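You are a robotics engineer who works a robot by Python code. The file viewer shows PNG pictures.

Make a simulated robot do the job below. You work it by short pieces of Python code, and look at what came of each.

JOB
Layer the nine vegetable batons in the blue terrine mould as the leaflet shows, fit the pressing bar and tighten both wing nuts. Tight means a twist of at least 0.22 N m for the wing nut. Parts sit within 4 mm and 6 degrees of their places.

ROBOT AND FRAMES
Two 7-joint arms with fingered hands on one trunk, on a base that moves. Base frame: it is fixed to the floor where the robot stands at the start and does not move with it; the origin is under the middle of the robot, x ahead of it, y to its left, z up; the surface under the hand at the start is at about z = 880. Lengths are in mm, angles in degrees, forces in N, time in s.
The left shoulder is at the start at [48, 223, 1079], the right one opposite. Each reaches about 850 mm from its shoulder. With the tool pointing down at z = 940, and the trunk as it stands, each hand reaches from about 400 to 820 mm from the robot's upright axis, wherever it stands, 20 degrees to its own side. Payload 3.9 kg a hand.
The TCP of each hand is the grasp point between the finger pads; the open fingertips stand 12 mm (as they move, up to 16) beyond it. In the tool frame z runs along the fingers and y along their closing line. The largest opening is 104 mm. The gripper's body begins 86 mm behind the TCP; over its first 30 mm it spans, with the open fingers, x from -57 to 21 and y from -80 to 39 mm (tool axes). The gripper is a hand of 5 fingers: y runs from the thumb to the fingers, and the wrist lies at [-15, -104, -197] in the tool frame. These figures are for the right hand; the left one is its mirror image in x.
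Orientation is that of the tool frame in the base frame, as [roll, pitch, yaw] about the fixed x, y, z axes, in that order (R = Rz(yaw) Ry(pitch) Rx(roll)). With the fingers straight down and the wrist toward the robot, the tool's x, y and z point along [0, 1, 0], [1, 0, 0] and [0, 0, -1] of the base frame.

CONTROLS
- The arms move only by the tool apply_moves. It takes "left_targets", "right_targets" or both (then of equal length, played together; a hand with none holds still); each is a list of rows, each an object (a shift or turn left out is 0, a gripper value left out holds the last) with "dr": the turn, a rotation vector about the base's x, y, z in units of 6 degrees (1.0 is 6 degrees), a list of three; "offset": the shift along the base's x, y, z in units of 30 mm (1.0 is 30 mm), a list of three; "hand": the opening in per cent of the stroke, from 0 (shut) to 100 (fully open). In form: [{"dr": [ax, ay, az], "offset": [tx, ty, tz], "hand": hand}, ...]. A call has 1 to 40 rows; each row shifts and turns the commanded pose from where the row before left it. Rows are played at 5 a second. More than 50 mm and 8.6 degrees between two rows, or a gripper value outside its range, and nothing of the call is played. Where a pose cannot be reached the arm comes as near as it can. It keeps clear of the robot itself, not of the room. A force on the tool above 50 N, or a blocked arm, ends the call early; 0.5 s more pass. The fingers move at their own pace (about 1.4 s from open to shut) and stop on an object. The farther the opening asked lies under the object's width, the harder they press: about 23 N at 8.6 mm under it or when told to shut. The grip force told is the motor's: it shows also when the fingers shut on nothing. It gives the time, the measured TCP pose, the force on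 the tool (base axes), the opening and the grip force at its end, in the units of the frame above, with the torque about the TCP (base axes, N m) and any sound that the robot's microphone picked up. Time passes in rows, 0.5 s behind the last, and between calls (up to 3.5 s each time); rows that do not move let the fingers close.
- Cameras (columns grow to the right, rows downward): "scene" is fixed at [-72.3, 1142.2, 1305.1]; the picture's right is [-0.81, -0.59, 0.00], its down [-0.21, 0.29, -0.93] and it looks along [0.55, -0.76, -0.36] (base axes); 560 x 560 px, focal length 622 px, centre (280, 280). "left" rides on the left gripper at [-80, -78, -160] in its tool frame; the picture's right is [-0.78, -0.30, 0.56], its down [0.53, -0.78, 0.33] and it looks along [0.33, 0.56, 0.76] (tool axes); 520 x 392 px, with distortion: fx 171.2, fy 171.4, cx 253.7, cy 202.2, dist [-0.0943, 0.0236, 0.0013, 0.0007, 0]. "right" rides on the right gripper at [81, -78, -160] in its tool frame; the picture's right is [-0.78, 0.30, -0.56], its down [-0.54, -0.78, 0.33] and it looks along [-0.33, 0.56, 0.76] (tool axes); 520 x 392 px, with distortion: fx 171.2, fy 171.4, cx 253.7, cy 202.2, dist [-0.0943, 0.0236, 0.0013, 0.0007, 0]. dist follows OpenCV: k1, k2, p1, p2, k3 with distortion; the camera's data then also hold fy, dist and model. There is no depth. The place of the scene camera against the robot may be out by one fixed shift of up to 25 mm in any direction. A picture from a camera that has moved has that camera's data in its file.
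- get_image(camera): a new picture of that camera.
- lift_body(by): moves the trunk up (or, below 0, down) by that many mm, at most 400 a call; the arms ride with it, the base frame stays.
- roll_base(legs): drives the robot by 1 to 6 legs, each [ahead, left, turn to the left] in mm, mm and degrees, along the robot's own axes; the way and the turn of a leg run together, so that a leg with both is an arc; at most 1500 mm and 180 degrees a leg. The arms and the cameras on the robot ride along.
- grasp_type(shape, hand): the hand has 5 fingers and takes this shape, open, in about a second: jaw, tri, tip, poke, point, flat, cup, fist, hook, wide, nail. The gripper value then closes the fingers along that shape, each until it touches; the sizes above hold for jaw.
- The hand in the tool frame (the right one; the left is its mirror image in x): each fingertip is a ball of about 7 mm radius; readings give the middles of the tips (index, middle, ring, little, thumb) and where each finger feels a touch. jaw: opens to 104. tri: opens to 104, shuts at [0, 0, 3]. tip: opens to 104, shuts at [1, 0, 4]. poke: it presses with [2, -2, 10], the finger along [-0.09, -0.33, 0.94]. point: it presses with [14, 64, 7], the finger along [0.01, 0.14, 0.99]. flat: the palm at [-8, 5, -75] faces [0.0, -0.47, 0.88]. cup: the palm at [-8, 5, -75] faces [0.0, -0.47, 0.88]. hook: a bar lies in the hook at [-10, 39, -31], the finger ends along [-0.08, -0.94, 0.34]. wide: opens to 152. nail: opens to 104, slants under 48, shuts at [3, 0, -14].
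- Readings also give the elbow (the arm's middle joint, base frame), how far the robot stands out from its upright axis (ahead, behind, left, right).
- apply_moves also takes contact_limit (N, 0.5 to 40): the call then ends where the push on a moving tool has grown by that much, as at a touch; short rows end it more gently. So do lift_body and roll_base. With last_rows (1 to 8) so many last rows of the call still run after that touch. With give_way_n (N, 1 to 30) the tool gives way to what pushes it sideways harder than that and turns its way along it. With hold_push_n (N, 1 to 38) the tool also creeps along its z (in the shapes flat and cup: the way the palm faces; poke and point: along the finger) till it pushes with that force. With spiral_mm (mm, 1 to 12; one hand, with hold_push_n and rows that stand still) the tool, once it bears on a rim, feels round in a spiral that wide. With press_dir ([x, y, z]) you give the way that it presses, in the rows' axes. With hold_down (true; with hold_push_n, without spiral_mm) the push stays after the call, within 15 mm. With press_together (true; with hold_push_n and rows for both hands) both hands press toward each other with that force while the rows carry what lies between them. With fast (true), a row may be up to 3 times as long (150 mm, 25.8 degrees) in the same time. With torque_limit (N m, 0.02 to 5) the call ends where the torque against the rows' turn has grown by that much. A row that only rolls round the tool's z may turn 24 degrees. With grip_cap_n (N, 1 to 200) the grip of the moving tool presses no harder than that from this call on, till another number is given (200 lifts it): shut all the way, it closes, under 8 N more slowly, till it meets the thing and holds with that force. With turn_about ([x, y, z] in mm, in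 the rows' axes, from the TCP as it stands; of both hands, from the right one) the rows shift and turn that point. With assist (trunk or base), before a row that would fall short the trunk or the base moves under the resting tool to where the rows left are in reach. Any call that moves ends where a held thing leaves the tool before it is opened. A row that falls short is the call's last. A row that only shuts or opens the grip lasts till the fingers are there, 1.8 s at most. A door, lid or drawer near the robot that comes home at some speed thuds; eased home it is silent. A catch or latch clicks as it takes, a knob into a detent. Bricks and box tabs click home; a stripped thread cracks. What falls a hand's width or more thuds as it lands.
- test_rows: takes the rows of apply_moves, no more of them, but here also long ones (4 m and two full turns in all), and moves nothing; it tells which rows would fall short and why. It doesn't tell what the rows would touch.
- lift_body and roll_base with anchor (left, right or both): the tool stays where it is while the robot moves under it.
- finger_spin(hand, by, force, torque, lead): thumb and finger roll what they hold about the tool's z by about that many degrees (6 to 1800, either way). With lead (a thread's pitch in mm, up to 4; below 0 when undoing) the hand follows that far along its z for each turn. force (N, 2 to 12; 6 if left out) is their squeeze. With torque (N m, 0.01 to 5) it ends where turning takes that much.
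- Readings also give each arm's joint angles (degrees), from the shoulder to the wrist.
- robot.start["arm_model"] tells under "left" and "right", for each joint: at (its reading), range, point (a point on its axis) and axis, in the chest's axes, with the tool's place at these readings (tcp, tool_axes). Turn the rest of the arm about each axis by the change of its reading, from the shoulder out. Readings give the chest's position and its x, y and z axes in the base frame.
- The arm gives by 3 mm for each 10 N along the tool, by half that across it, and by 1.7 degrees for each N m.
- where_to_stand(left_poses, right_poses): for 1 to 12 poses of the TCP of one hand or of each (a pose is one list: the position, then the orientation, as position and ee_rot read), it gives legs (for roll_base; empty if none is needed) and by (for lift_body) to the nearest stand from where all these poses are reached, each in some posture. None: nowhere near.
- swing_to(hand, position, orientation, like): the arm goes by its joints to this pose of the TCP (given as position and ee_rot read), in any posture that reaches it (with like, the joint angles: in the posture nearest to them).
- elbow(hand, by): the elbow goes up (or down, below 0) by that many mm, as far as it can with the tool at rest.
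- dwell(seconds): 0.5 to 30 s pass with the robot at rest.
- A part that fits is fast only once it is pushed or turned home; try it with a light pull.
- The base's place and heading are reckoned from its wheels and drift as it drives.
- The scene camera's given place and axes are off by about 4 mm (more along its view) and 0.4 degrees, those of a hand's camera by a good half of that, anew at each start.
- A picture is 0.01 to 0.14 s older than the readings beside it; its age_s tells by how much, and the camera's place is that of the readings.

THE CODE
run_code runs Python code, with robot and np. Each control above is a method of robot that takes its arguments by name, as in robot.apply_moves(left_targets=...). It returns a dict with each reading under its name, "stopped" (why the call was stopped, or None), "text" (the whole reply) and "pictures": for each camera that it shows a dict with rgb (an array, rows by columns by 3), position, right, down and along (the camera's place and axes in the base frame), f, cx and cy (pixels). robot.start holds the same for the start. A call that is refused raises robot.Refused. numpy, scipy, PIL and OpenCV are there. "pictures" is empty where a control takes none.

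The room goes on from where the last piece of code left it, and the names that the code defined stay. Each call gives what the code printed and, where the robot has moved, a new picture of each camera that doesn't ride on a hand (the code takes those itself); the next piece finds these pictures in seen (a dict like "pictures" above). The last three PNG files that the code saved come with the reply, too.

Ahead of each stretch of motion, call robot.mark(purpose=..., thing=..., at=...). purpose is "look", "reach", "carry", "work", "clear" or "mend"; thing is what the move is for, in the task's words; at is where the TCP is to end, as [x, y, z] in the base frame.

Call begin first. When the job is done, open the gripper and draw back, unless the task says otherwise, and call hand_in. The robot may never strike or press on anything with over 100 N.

Request:
begin()

```text
The code runs in /workdir/runs/start0.
time: 0.0
left_position: [237.1, 284.4, 1251.9]
left_ee_rot: [-179.9, 0.0, 90.1]
left_force: [0.7, -0.1, 0.4]
left_moment: [-0.01, 0.01, -0.02]
left_finger_gap: 103.7
left_gripper_force: 0.1
left_shape: jaw
left_fingertips: [[-6.4, 57.3, 3.2], [10.7, 58.9, 3.8], [28.1, 60.1, -0.1], [43.1, 56.8, -18.8], [0.3, -59.1, 1.4]]
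left_joint angles: [33.3, 126.3, 39.4, 111.5, 132.3, -96.5, 40.6]
left_elbow: [-26.0, 480.5, 1269.3]
right_position: [433.6, 43.8, 1195.5]
right_ee_rot: [-179.9, 0.0, 90.0]
right_force: [0.8, -0.7, 0.4]
right_moment: [0.03, 0.01, -0.02]
right_finger_gap: 103.4
right_gripper_force: 0.0
right_shape: jaw
right_fingertips: [[5.6, 58.2, 2.7], [-11.0, 58.9, 4.7], [-28.3, 59.3, 0.1], [-43.2, 57.4, -19.3], [-0.5, -58.7, 1.3]]
right_joint angles: [135.1, 8.7, -76.0, 85.3, -90.5, 104.1, -103.4]
right_elbow: [304.6, -255.9, 1280.7]
trunk travel left (down, up): [-200.0, 191.0]
robot x, y, heading: [-3.8, 1.6, 0.0]
stands out: [510.0, 415.0, 562.0, 318.0]
chest position: [8.5, 0.7, 1082.8]
chest axes: [[0.9913, -0.0002, -0.1313], [0.0, 1.0, -0.0016], [0.1313, 0.0016, 0.9913]]
at 0 s; pictures: scene
```

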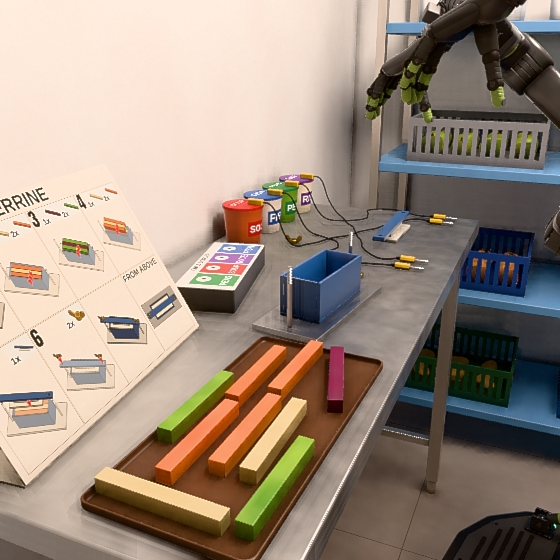

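```python
import numpy as np, cv2
from PIL import Image
print(robot.start.keys())
print(robot.start['arm_model'])
def save(p,name,scale=2):
    im=Image.fromarray(p['rgb']); im=im.resize((im.width*scale,im.height*scale),Image.LANCZOS); im.save(name)
P={}
for c in ['scene','left','right']:
    r=robot.get_image(camera=c)
    p=r['pictures'][c]; P[c]=p
    print(c,{k:v for k,v in p.items() if k!='rgb'})
    save(p,c+'.png',2 if c!='scene' else 3)
```

```text
dict_keys(['stopped', 'text', 'time', 'left_position', 'left_ee_rot', 'left_force', 'left_moment', 'left_finger_gap', 'left_gripper_force', 'left_shape', 'left_fingertips', 'left_joint angles', 'left_elbow', 'right_position', 'right_ee_rot', 'right_force', 'right_moment', 'right_finger_gap', 'right_gripper_force', 'right_shape', 'right_fingertips', 'right_joint angles', 'right_elbow', 'trunk travel left (down, up)', 'robot x, y, heading', 'stands out', 'chest position', 'chest axes', 'pictures', 'arm_model'])
{'left': {'at': [33.32, 126.3, 39.45, 111.53, 132.32, -96.53, 40.62], 'range': [[-66.0, 170.0], [-23.0, 147.0], [-147.0, 147.0], [2.0, 144.0], [-164.0, 164.0], [-115.0, 115.0], [-172.0, 172.0]], 'point': [[39.8, 151.8, 0.8], [39.8, 221.3, 1.0], [7.8, 300.5, 49.7], [-59.5, 477.5, 180.4], [-18.5, 427.2, 254.9], [75.6, 294.2, 380.4], [114.3, 294.3, 341.2]], 'axis': [[0.0002, -1.0, -0.0016], [0.8356, -0.0007, 0.5494], [0.3254, -0.8051, -0.4959], [0.8727, 0.4576, -0.1703], [-0.458, 0.6465, -0.6101], [-0.4626, -0.7594, -0.4575], [-0.7021, -0.0014, 0.7121]], 'slides': [False, False, False, False, False, False, False], 'tcp': [205.3, 279.5, 198.7], 'tool_axes': [[-0.0014, 1.0, 0.0006], [0.9912, 0.0013, 0.1322], [0.1321, 0.0008, -0.9912]]}, 'right': {'at': [135.14, 8.72, -75.96, 85.3, -90.52, 104.09, -103.41], 'range': [[-66.0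, 170.0], [-23.0, 147.0], [-147.0, 147.0], [2.0, 144.0], [-164.0, 164.0], [-115.0, 115.0], [-172.0, 172.0]], 'point': [[39.9, -155.3, 0.4], [39.9, -224.8, 0.2], [108.4, -239.8, 69.1], [266.9, -255.6, 235.3], [279.9, -169.0, 281.0], [277.6, 24.9, 349.6], [316.2, 25.0, 310.3]], 'axis': [[0.0002, -1.0, -0.0016], [0.7089, 0.0013, -0.7053], [0.6972, -0.1526, 0.7004], [-0.7136, -0.241, 0.6578], [-0.011, 0.9427, 0.3334], [-0.694, 0.2328, -0.6813], [0.7009, 0.0022, -0.7132]], 'slides': [False, False, False, False, False, False, False], 'tcp': [406.9, 40.4, 167.7], 'tool_axes': [[-0.0008, 1.0, 0.0023], [0.9914, 0.0005, 0.1305], [0.1305, 0.0024, -0.9914]]}}
scene {'position': array([ -72.3, 1142.2, 1305.1]), 'right': array([-0.8093, -0.5873,  0.    ]), 'down': array([-0.2096,  0.2889, -0.9341]), 'along': array([ 0.5487, -0.756 , -0.3569]), 'f': 622.1, 'cx': 280.0, 'cy': 280.0, 'age_s': 0.029}
left {'position': array([ 160. ,  203.7, 1412.7]), 'right': array([-0.2944, -0.7779, -0.5551]), 'down': array([-0.7782,  0.5323, -0.3333]), 'along': array([ 0.5548,  0.3338, -0.762 ]), 'f': 171.2, 'cx': 253.7, 'cy': 202.2, 'fy': 171.4, 'dist': array([-0.0943,  0.0236,  0.0013,  0.0007,  0.    ]), 'model': 'radial', 'age_s': 0.045}
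right {'position': array([ 355.6,  125.9, 1355.6]), 'right': array([ 0.2985, -0.7747,  0.5575]), 'down': array([-0.7763, -0.5368, -0.3304]), 'along': array([ 0.5551, -0.3341, -0.7617]), 'f': 171.2, 'cx': 253.7, 'cy': 202.2, 'fy': 171.4, 'dist': array([-0.0943,  0.0236,  0.0013,  0.0007,  0.    ]), 'model': 'radial', 'age_s': 0.034}
at 0 s; pictures: scene.png, left.png, right.png
```

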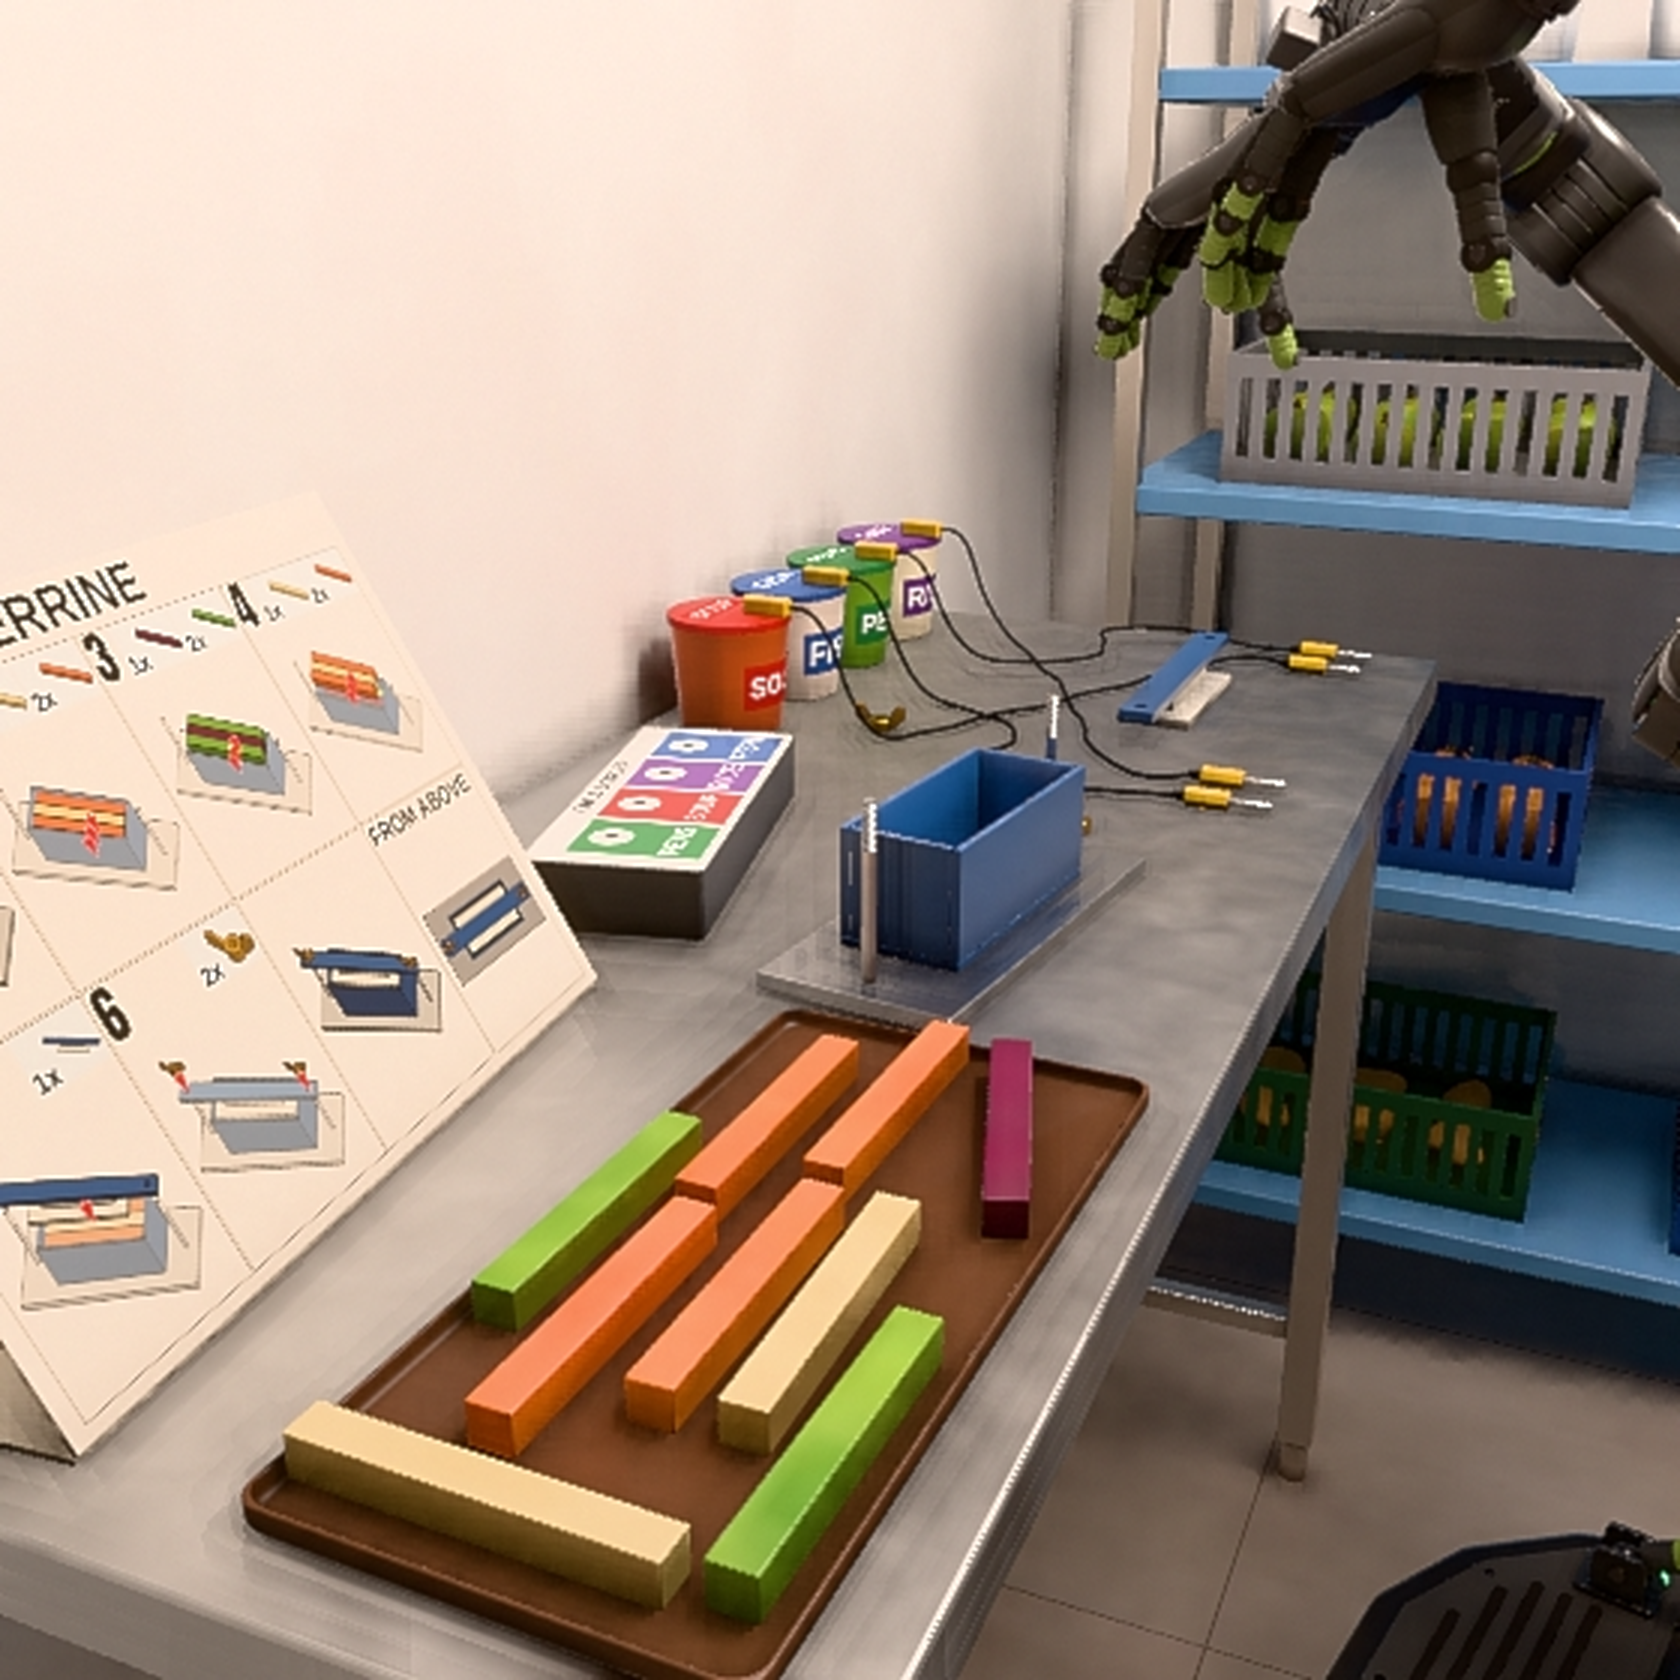

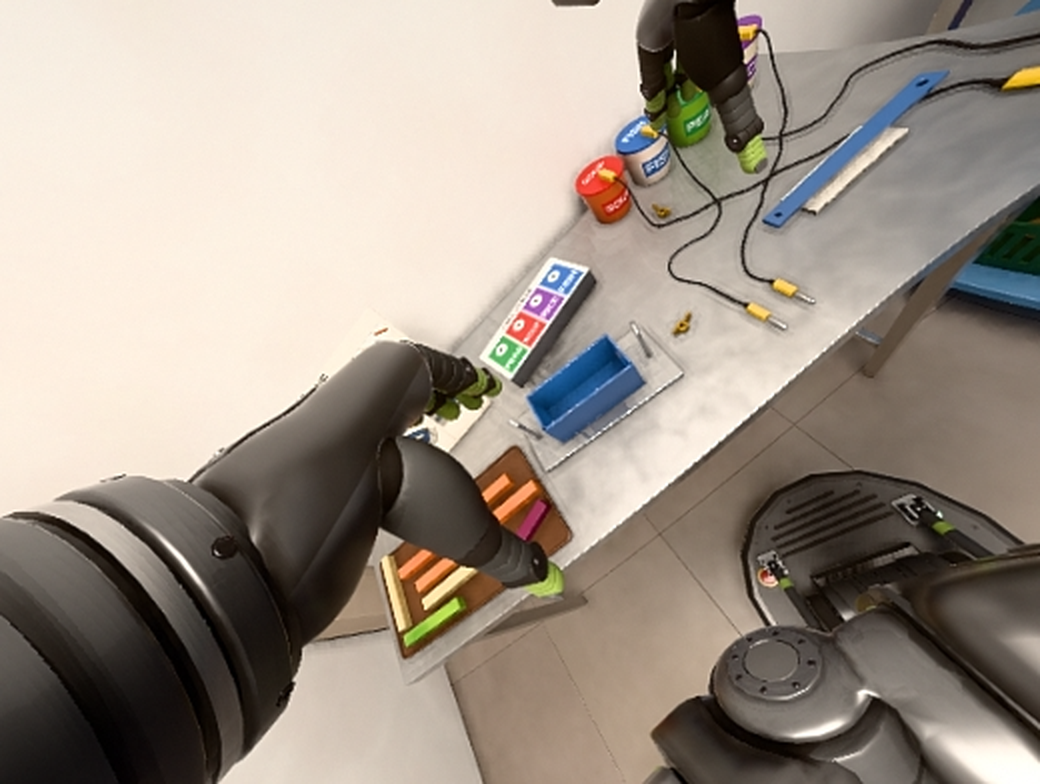

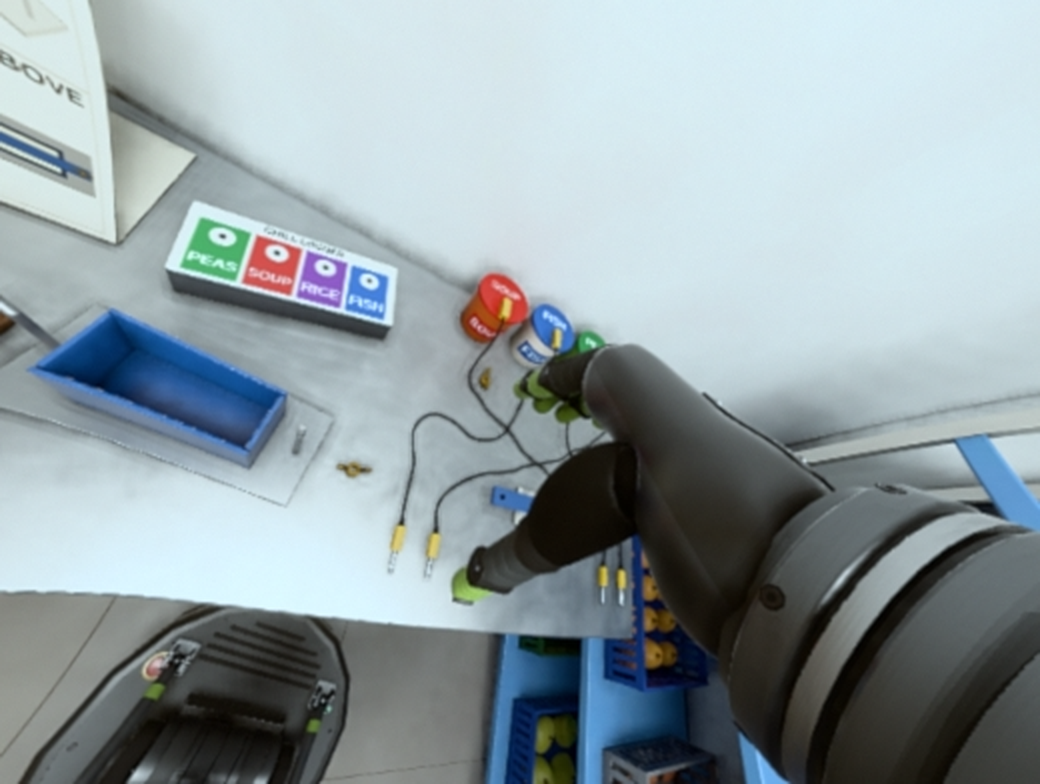

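```python
def crop(p,box,name,scale=6):
    im=Image.fromarray(p['rgb']).crop(box); im=im.resize((im.width*scale,im.height*scale),Image.BICUBIC); im.save(name)
def ray(p,u,v):
    if 'dist' in p:
        K=np.array([[p['f'],0,p['cx']],[0,p['fy'],p['cy']],[0,0,1]])
        xy=cv2.undistortPointsIter(np.array([[[u,v]]],float),K,np.array(p['dist'],float),None,None,(3,100,1e-9))[0,0]
    else: xy=[(u-p['cx'])/p['f'],(v-p['cy'])/p['f']]
    d=p['along']+xy[0]*p['right']+xy[1]*p['down']
    return np.array(p['position'],float), d/np.linalg.norm(d)
def onz(p,u,v,z):
    o,d=ray(p,u,v); return o+d*(z-o[2])/d[2]
def proj(p,X):
    X=np.atleast_2d(np.array(X,float))-p['position']
    x=X@p['right']/(X@p['along']); y=X@p['down']/(X@p['along'])
    if 'dist' in p:
        k1,k2,p1,p2,k3=p['dist']; r2=x*x+y*y; g=1+k1*r2+k2*r2*r2+k3*r2**3
        x,y=x*g+2*p1*x*y+p2*(r2+2*x*x), y*g+p1*(r2+2*y*y)+2*p2*x*y
        return np.stack([p['f']*x+p['cx'],p['fy']*y+p['cy']],1)
    return np.stack([p['f']*x+p['cx'],p['f']*y+p['cy']],1)
def tri(obs):
    A=np.zeros((3,3));b=np.zeros(3)
    rs=[ray(*o) for o in obs]
    for o,d in rs:
        M=np.eye(3)-np.outer(d,d);A+=M;b+=M@o
    X=np.linalg.solve(A,b)
    return X,[round(float(np.linalg.norm(np.cross(X-o,d))),1) for o,d in rs]
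np.set_printoptions(precision=1,suppress=True)
crop(P['scene'],(0,160,205,330),'a.png',8)
crop(P['scene'],(0,300,205,490),'b.png',8)
crop(P['scene'],(240,190,460,350),'c.png',7)
```

```text
at 0 s; pictures: a.png, b.png, c.png
```

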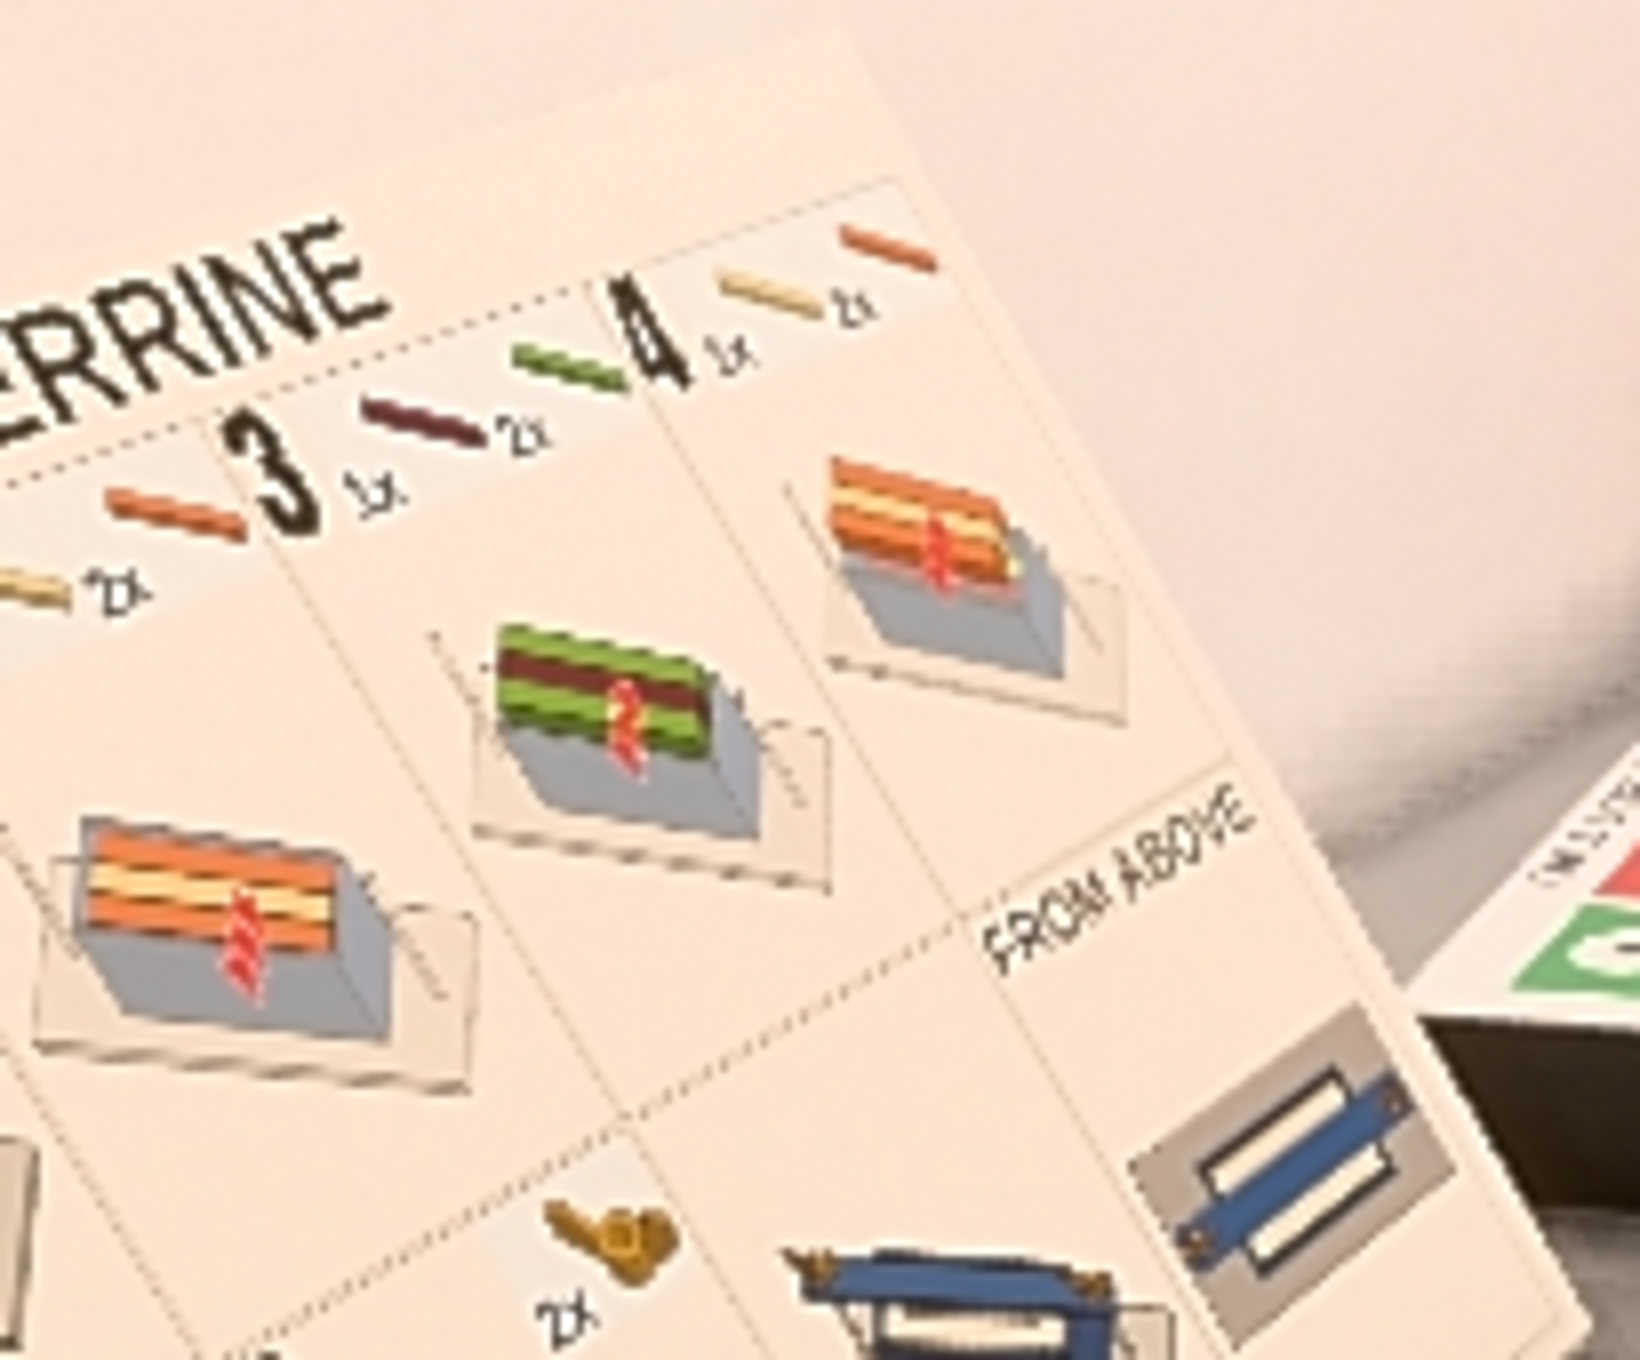

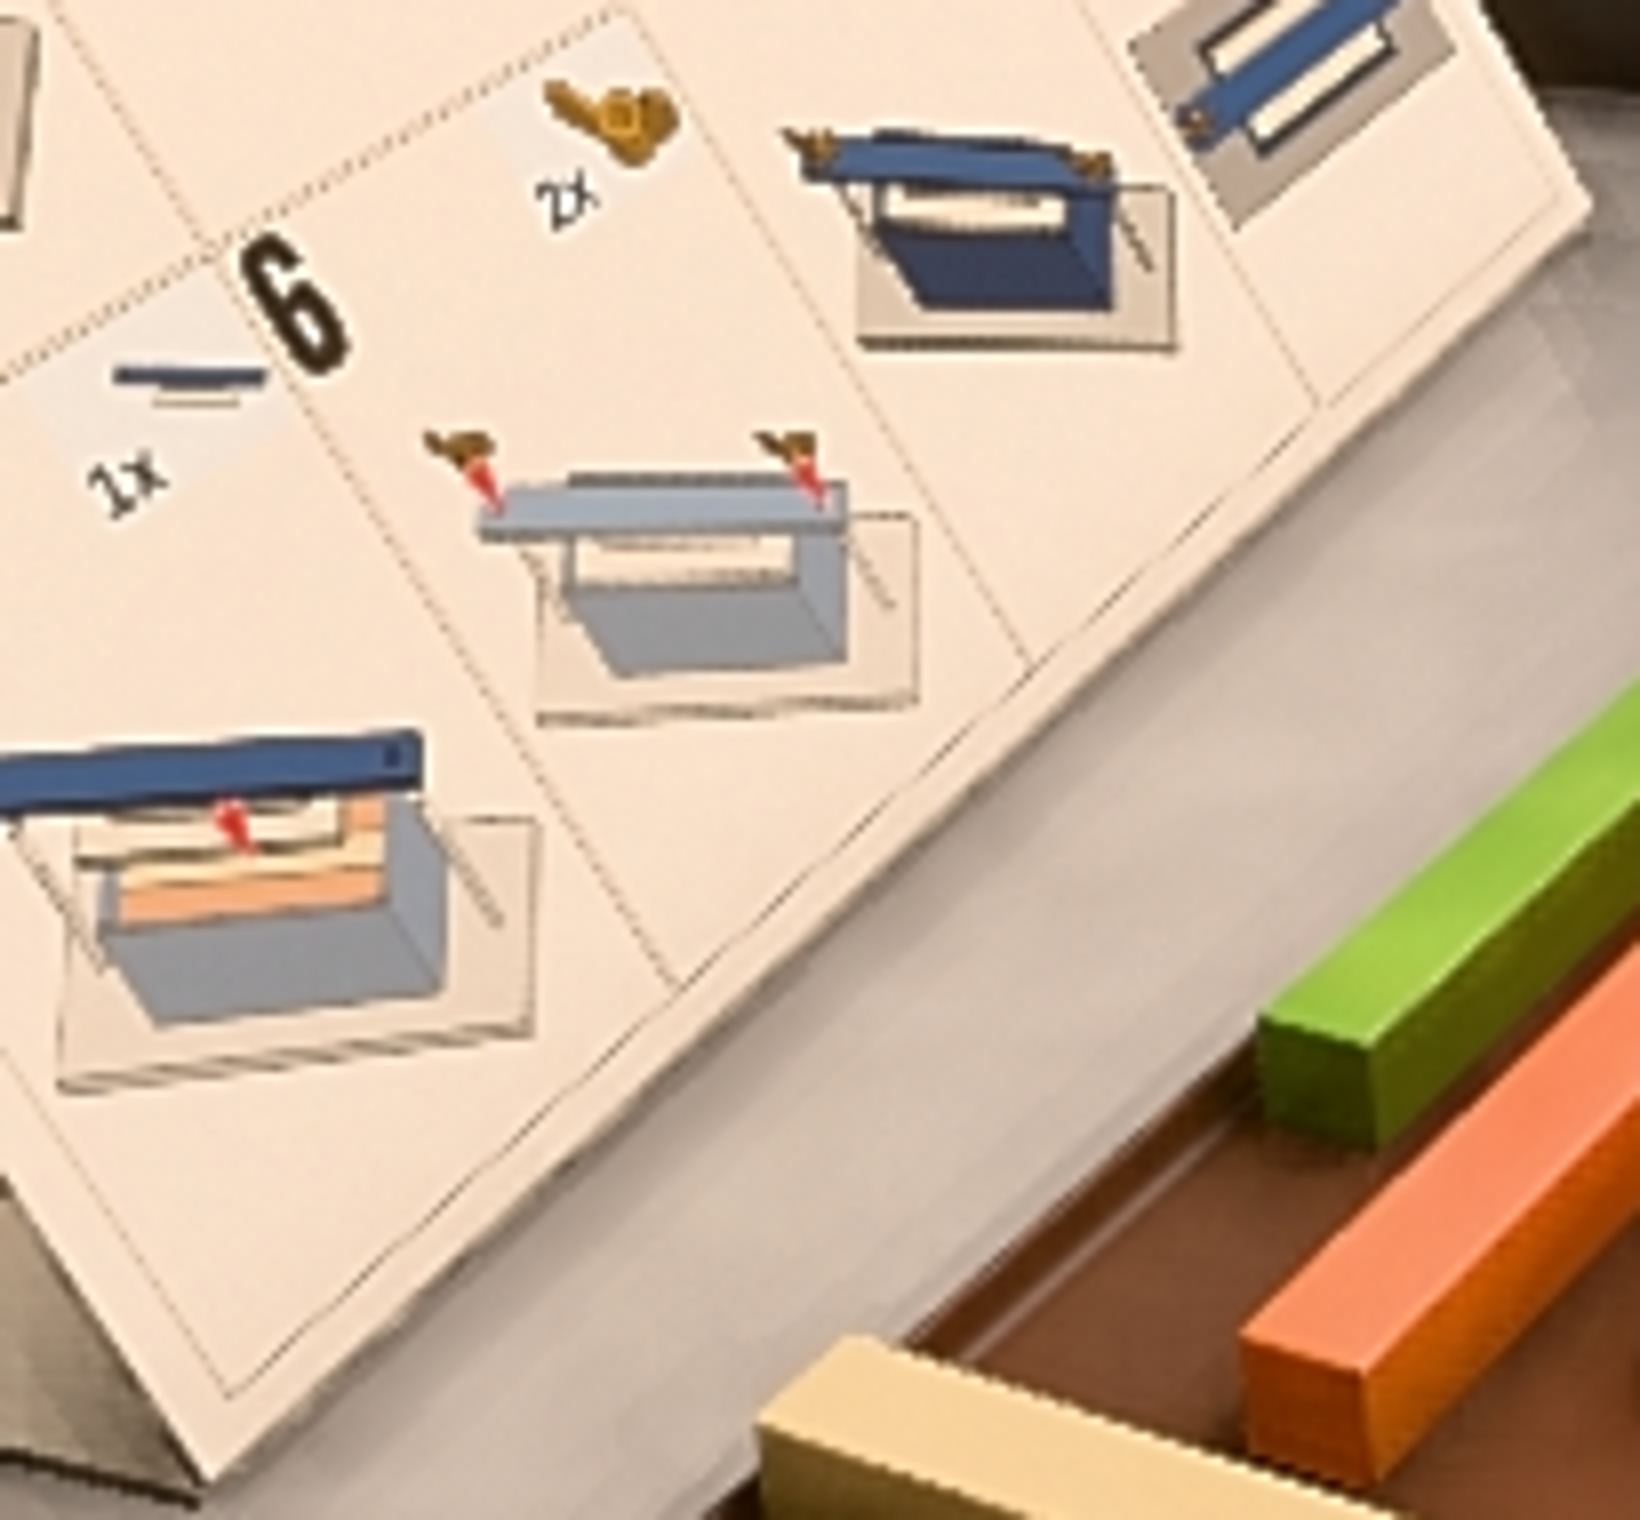

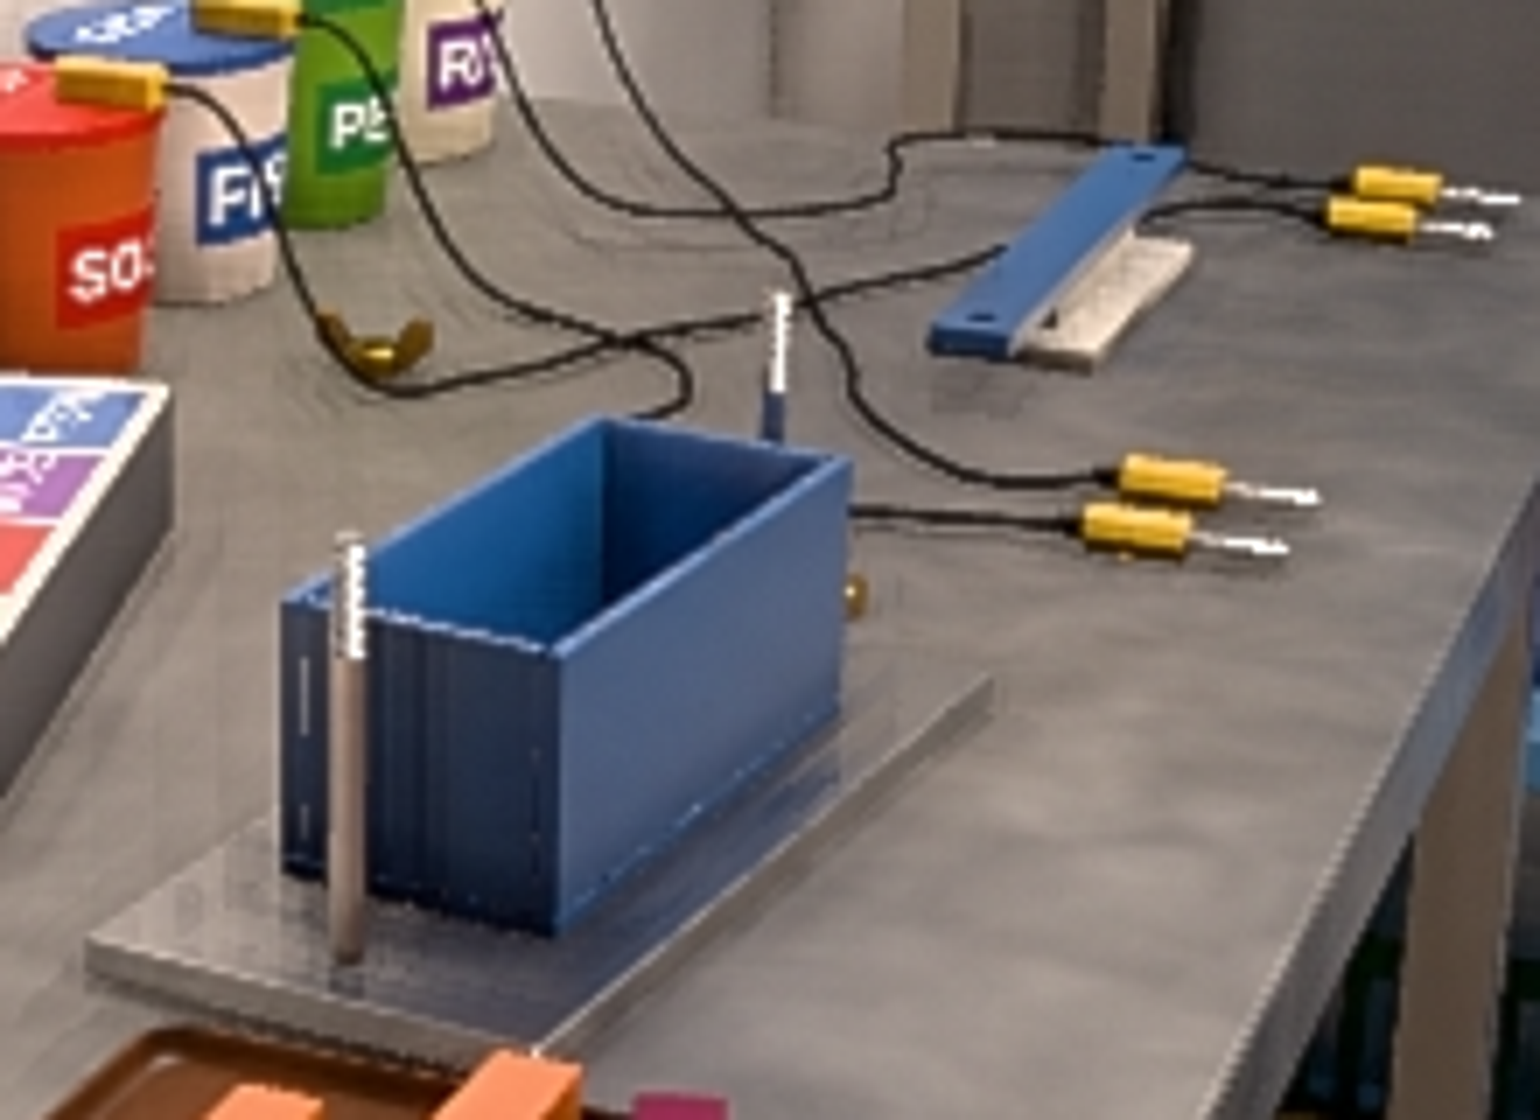

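```python
def gcrop(p,box,name,scale=8,step=10,pts=None):
    from PIL import ImageDraw
    im=Image.fromarray(p['rgb']).crop(box); im=im.resize((im.width*scale,im.height*scale),Image.BICUBIC)
    d=ImageDraw.Draw(im)
    for u in range((box[0]//step+1)*step,box[2],step):
        x=(u-box[0]+.5)*scale; d.line([(x,0),(x,10)],fill=(255,0,0)); d.text((x+2,10),str(u),fill=(255,0,0))
    for v in range((box[1]//step+1)*step,box[3],step):
        y=(v-box[1]+.5)*scale; d.line([(0,y),(10,y)],fill=(255,0,0)); d.text((12,y-4),str(v),fill=(255,0,0))
    if pts is not None:
        for u,v in proj(p,pts):
            x=(u-box[0]+.5)*scale;y=(v-box[1]+.5)*scale
            d.line([(x-5,y),(x+5,y)],fill=(255,0,255));d.line([(x,y-5),(x,y+5)],fill=(255,0,255))
    im.save(name)
def cp(box,scale,x,y): return (box[0]+x/scale-.5, box[1]+y/scale-.5)
gcrop(P['left'],(235,135,375,245),'a.png',10)
gcrop(P['right'],(0,135,200,265),'b.png',8)
gcrop(P['scene'],(70,325,400,560),'c.png',5)
```

```text
at 0 s; pictures: a.png, b.png, c.png
```

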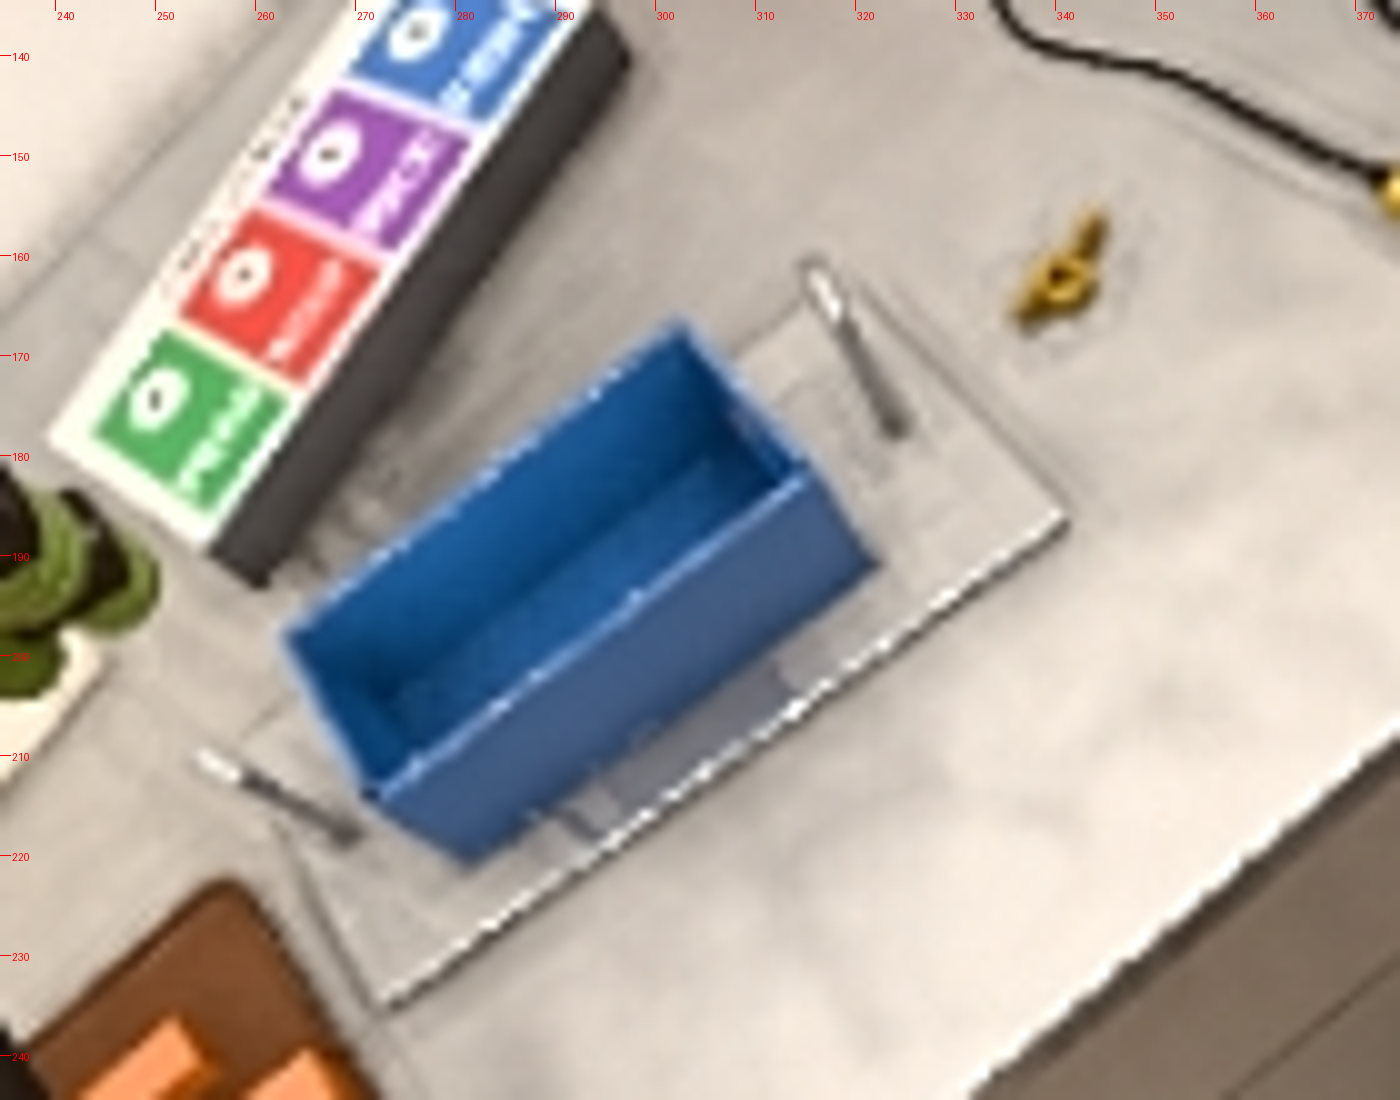

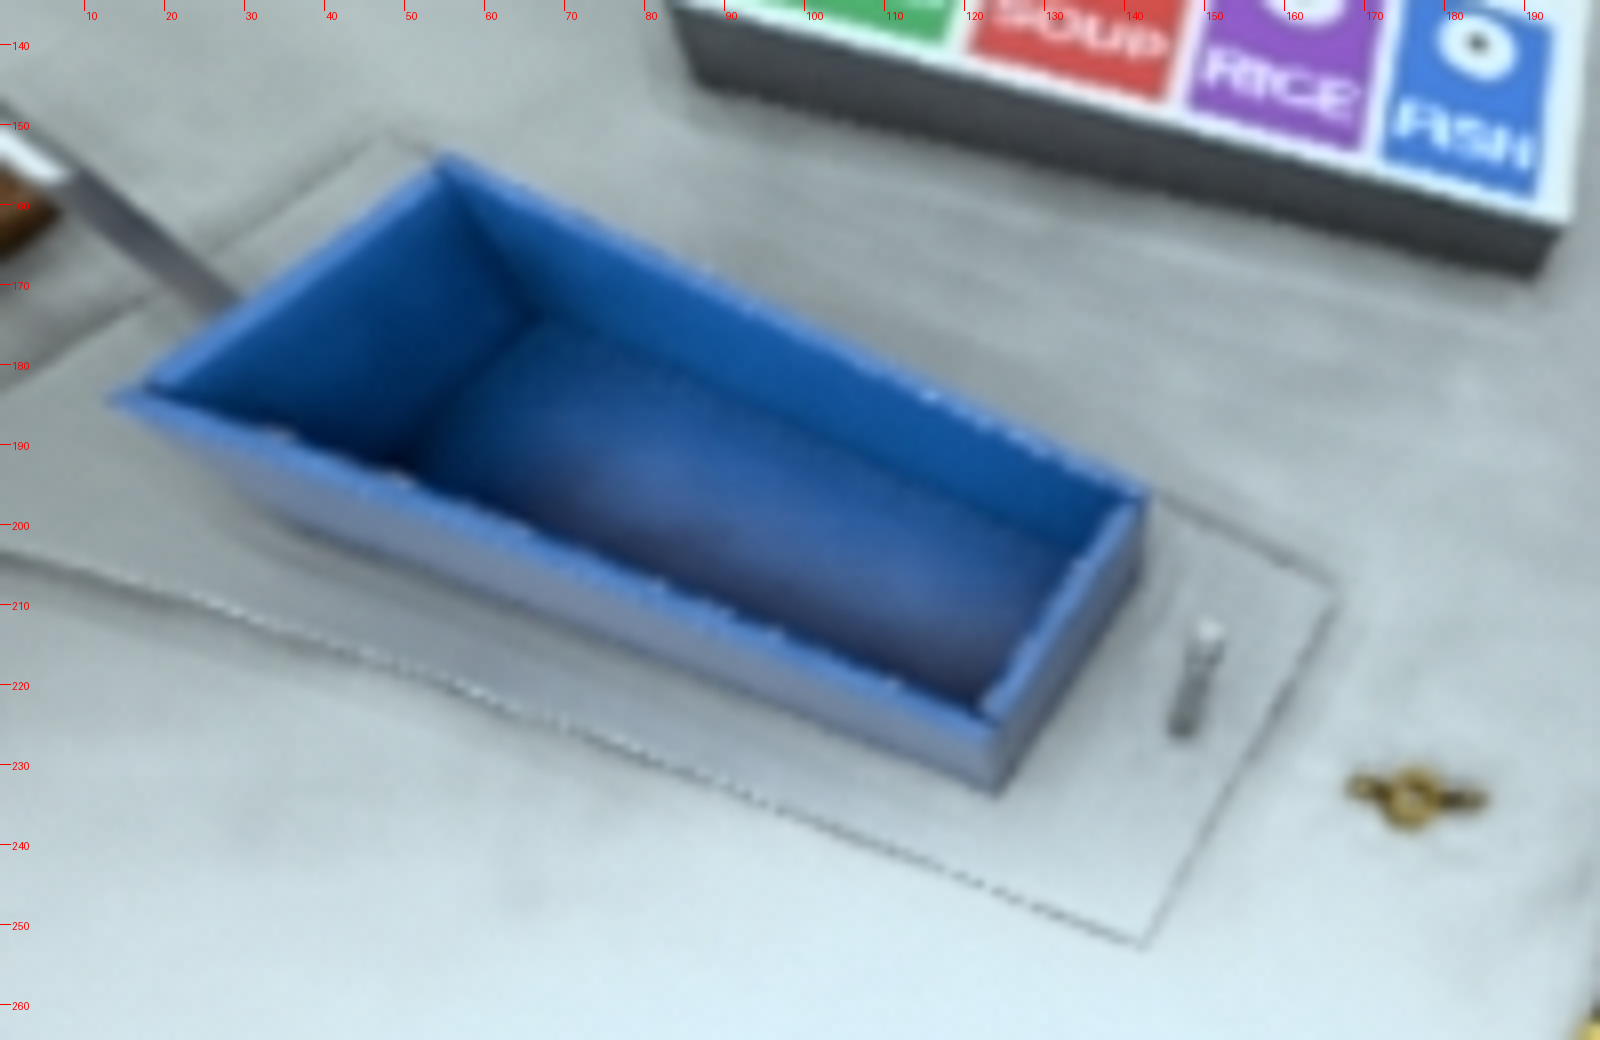

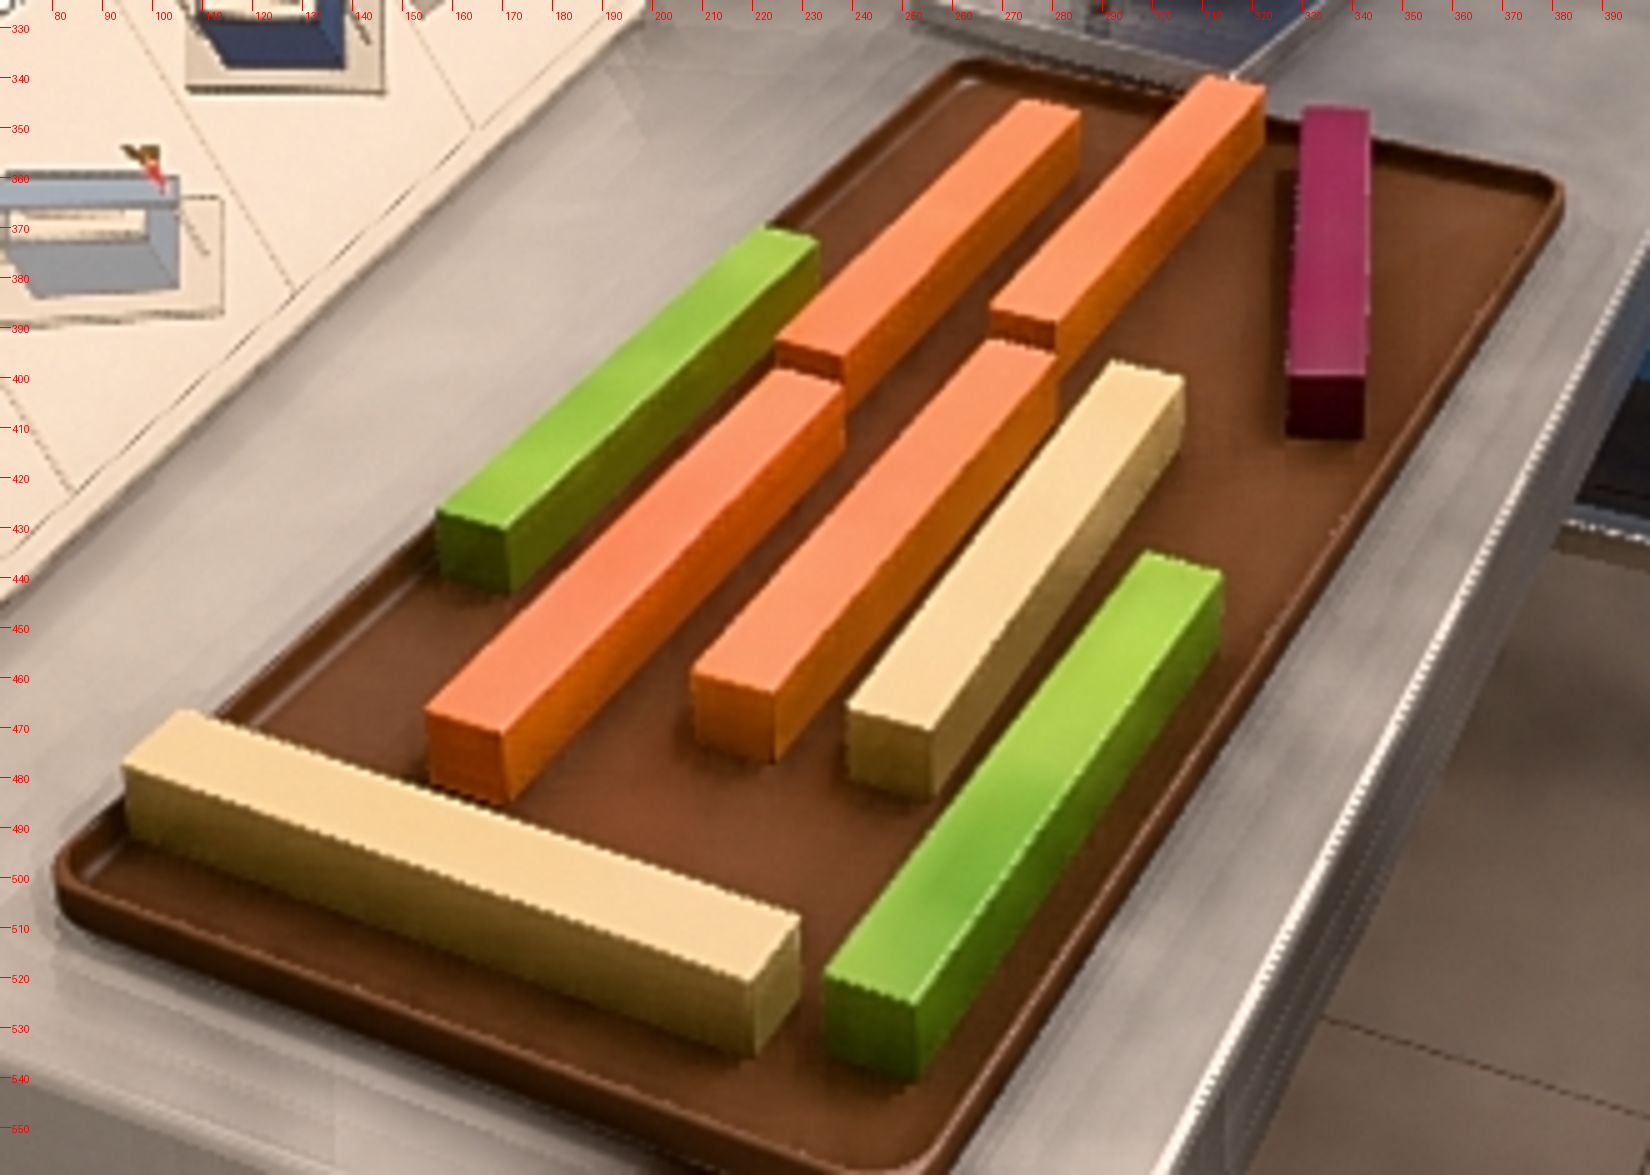

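```python
S=lambda x,y:(P['scene'],)+cp((240,190),7,x,y)
L=lambda x,y:(P['left'],)+cp((235,135),10,x,y)
R=lambda x,y:(P['right'],)+cp((0,135),8,x,y)
F={'++':(S(281,601),L(280,636),R(445,150)),
'-+':(S(558,655),L(372,805),R(106,400)),
'--':(S(852,459),L(817,468),R(995,735)),
'+-':(S(603,418),L(680,316),R(1152,490)),
'b-+':(S(556,936),L(470,868)),
'b--':(S(840,720),L(880,567),R(997,797)),
'stud+':(S(349,535),L(200,757)),
'stud-':(S(780,295),L(815,268),R(1210,630)),
'sb+':(S(346,960),L(352,836)),
'sb-':(L(897,432),R(1182,730)),
'p-+':(S(535,1052),L(385,1005)),
'p--':(S(992,678),L(1066,515),R(1143,945)),
'nutA':(L(1060,277),R(1412,797))}
for k,o in F.items():
    print(k,*tri(o), '| LR',*(tri(o[1:]) if len(o)==3 else ''))
T=lambda x,y:cp((70,325),5,x,y)
bt={'g1':[(436,513),(507,530),(818,240),(765,224)],
'o1':[(775,342),(843,357),(1081,111),(1022,98)],
'o2':[(989,309),(1056,320),(1266,86),(1206,73)],
'p':[(1288,375),(1366,376),(1369,109),(1304,106)],
'o3':[(425,709),(501,732),(843,382),(778,366)],
'o4':[(691,672),(774,692),(1057,352),(988,338)],
'y1':[(846,708),(930,731),(1185,376),(1113,359)],
'g2':[(824,975),(915,1004),(1222,571),(1146,549)],
'y2':[(122,764),(752,982),(801,915),(182,709)]}
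for k,c in bt.items():
    X=np.array([onz(P['scene'],*T(*q),902) for q in c])
    print(k,X.mean(0),[round(np.linalg.norm(X[i]-X[(i+1)%4]),1) for i in range(4)],X[:,:2].ravel())
```

```text
++ [485.  371.3 950.4] [2.4, 4.5, 5.5] | LR [474.3 361.1 970.2] [1.7, 1.7]
-+ [409.9 364.5 951.1] [4.8, 4.3, 7.8] | LR [400.9 353.4 972.2] [2.5, 2.5]
-- [428.4 194.8 947.8] [5.2, 3.4, 7.6] | LR [418.5 191.9 969. ] [2.5, 2.5]
+- [502.3 202.1 947.2] [2.5, 4.5, 6.0] | LR [489.9 199.3 969.1] [2.6, 2.6]
b-+ [413.1 364.  879.8] [1.5, 1.5] | LR
b-- [426.2 195.5 876. ] [6.6, 3.6, 8.8] | LR [414.8 192.1 903.5] [2.2, 2.2]
stud+ [447.1 400.5 981.6] [1.2, 1.2] | LR
stud- [468.9 164.4 976.9] [4.8, 3.2, 6.6] | LR [457.1 163.1 996.7] [1.5, 1.5]
sb+ [448.1 400.2 878.4] [0.4, 0.4] | LR
sb- [455.2 163.5 898.1] [2.5, 2.5] | LR
p-+ [386.  414.1 877.8] [2.0, 2.0] | LR
p-- [408.9 139.4 873.9] [8.2, 2.9, 9.8] | LR [397.8 138.8 901.7] [2.5, 2.5]
nutA [469.3  96.  900.7] [2.4, 2.4] | LR
g1 [392.8 670.3 902. ] [np.float64(18.2), np.float64(143.2), np.float64(16.9), np.float64(146.0)] [387.8 743.6 370.2 738.9 398.1 598.5 414.9 600.1]
o1 [379.7 570.5 902. ] [np.float64(18.5), np.float64(144.1), np.float64(18.7), np.float64(145.3)] [374.  643.6 356.  639.1 385.3 498.  403.6 501.3]
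o2 [346.5 526.4 902. ] [np.float64(17.6), np.float64(143.2), np.float64(18.9), np.float64(146.0)] [340.9 600.1 324.1 594.5 351.3 453.9 369.9 457. ]
p [291.9 515.3 902. ] [np.float64(18.8), np.float64(142.0), np.float64(18.4), np.float64(143.4)] [263.8 582.3 248.3 571.6 319.8 449.  335.7 458.2]
o3 [343.7 720.5 902. ] [np.float64(18.2), np.float64(144.3), np.float64(17.8), np.float64(144.4)] [338.8 793.3 321.  789.4 348.8 647.9 366.2 651.6]
o4 [308.9 679.5 902. ] [np.float64(18.9), np.float64(144.1), np.float64(18.2), np.float64(144.3)] [303.1 752.5 284.8 747.4 315.1 606.6 332.7 611.3]
y1 [276.7 669.9 902. ] [np.float64(18.8), np.float64(144.8), np.float64(18.9), np.float64(145.3)] [269.6 742.7 251.3 738.4 283.7 597.3 302.2 601.2]
g2 [228.9 730.8 902. ] [np.float64(18.3), np.float64(143.8), np.float64(18.2), np.float64(144.8)] [224.4 803.7 206.6 799.7 233.2 658.4 251.2 661.4]
y2 [306.3 817.5 902. ] [np.float64(143.6), np.float64(18.9), np.float64(143.7), np.float64(18.7)] [374.7 840.6 233.8 812.7 237.9 794.3 378.8 822.4]
at 0 s; pictures: none, as the robot has not moved
```

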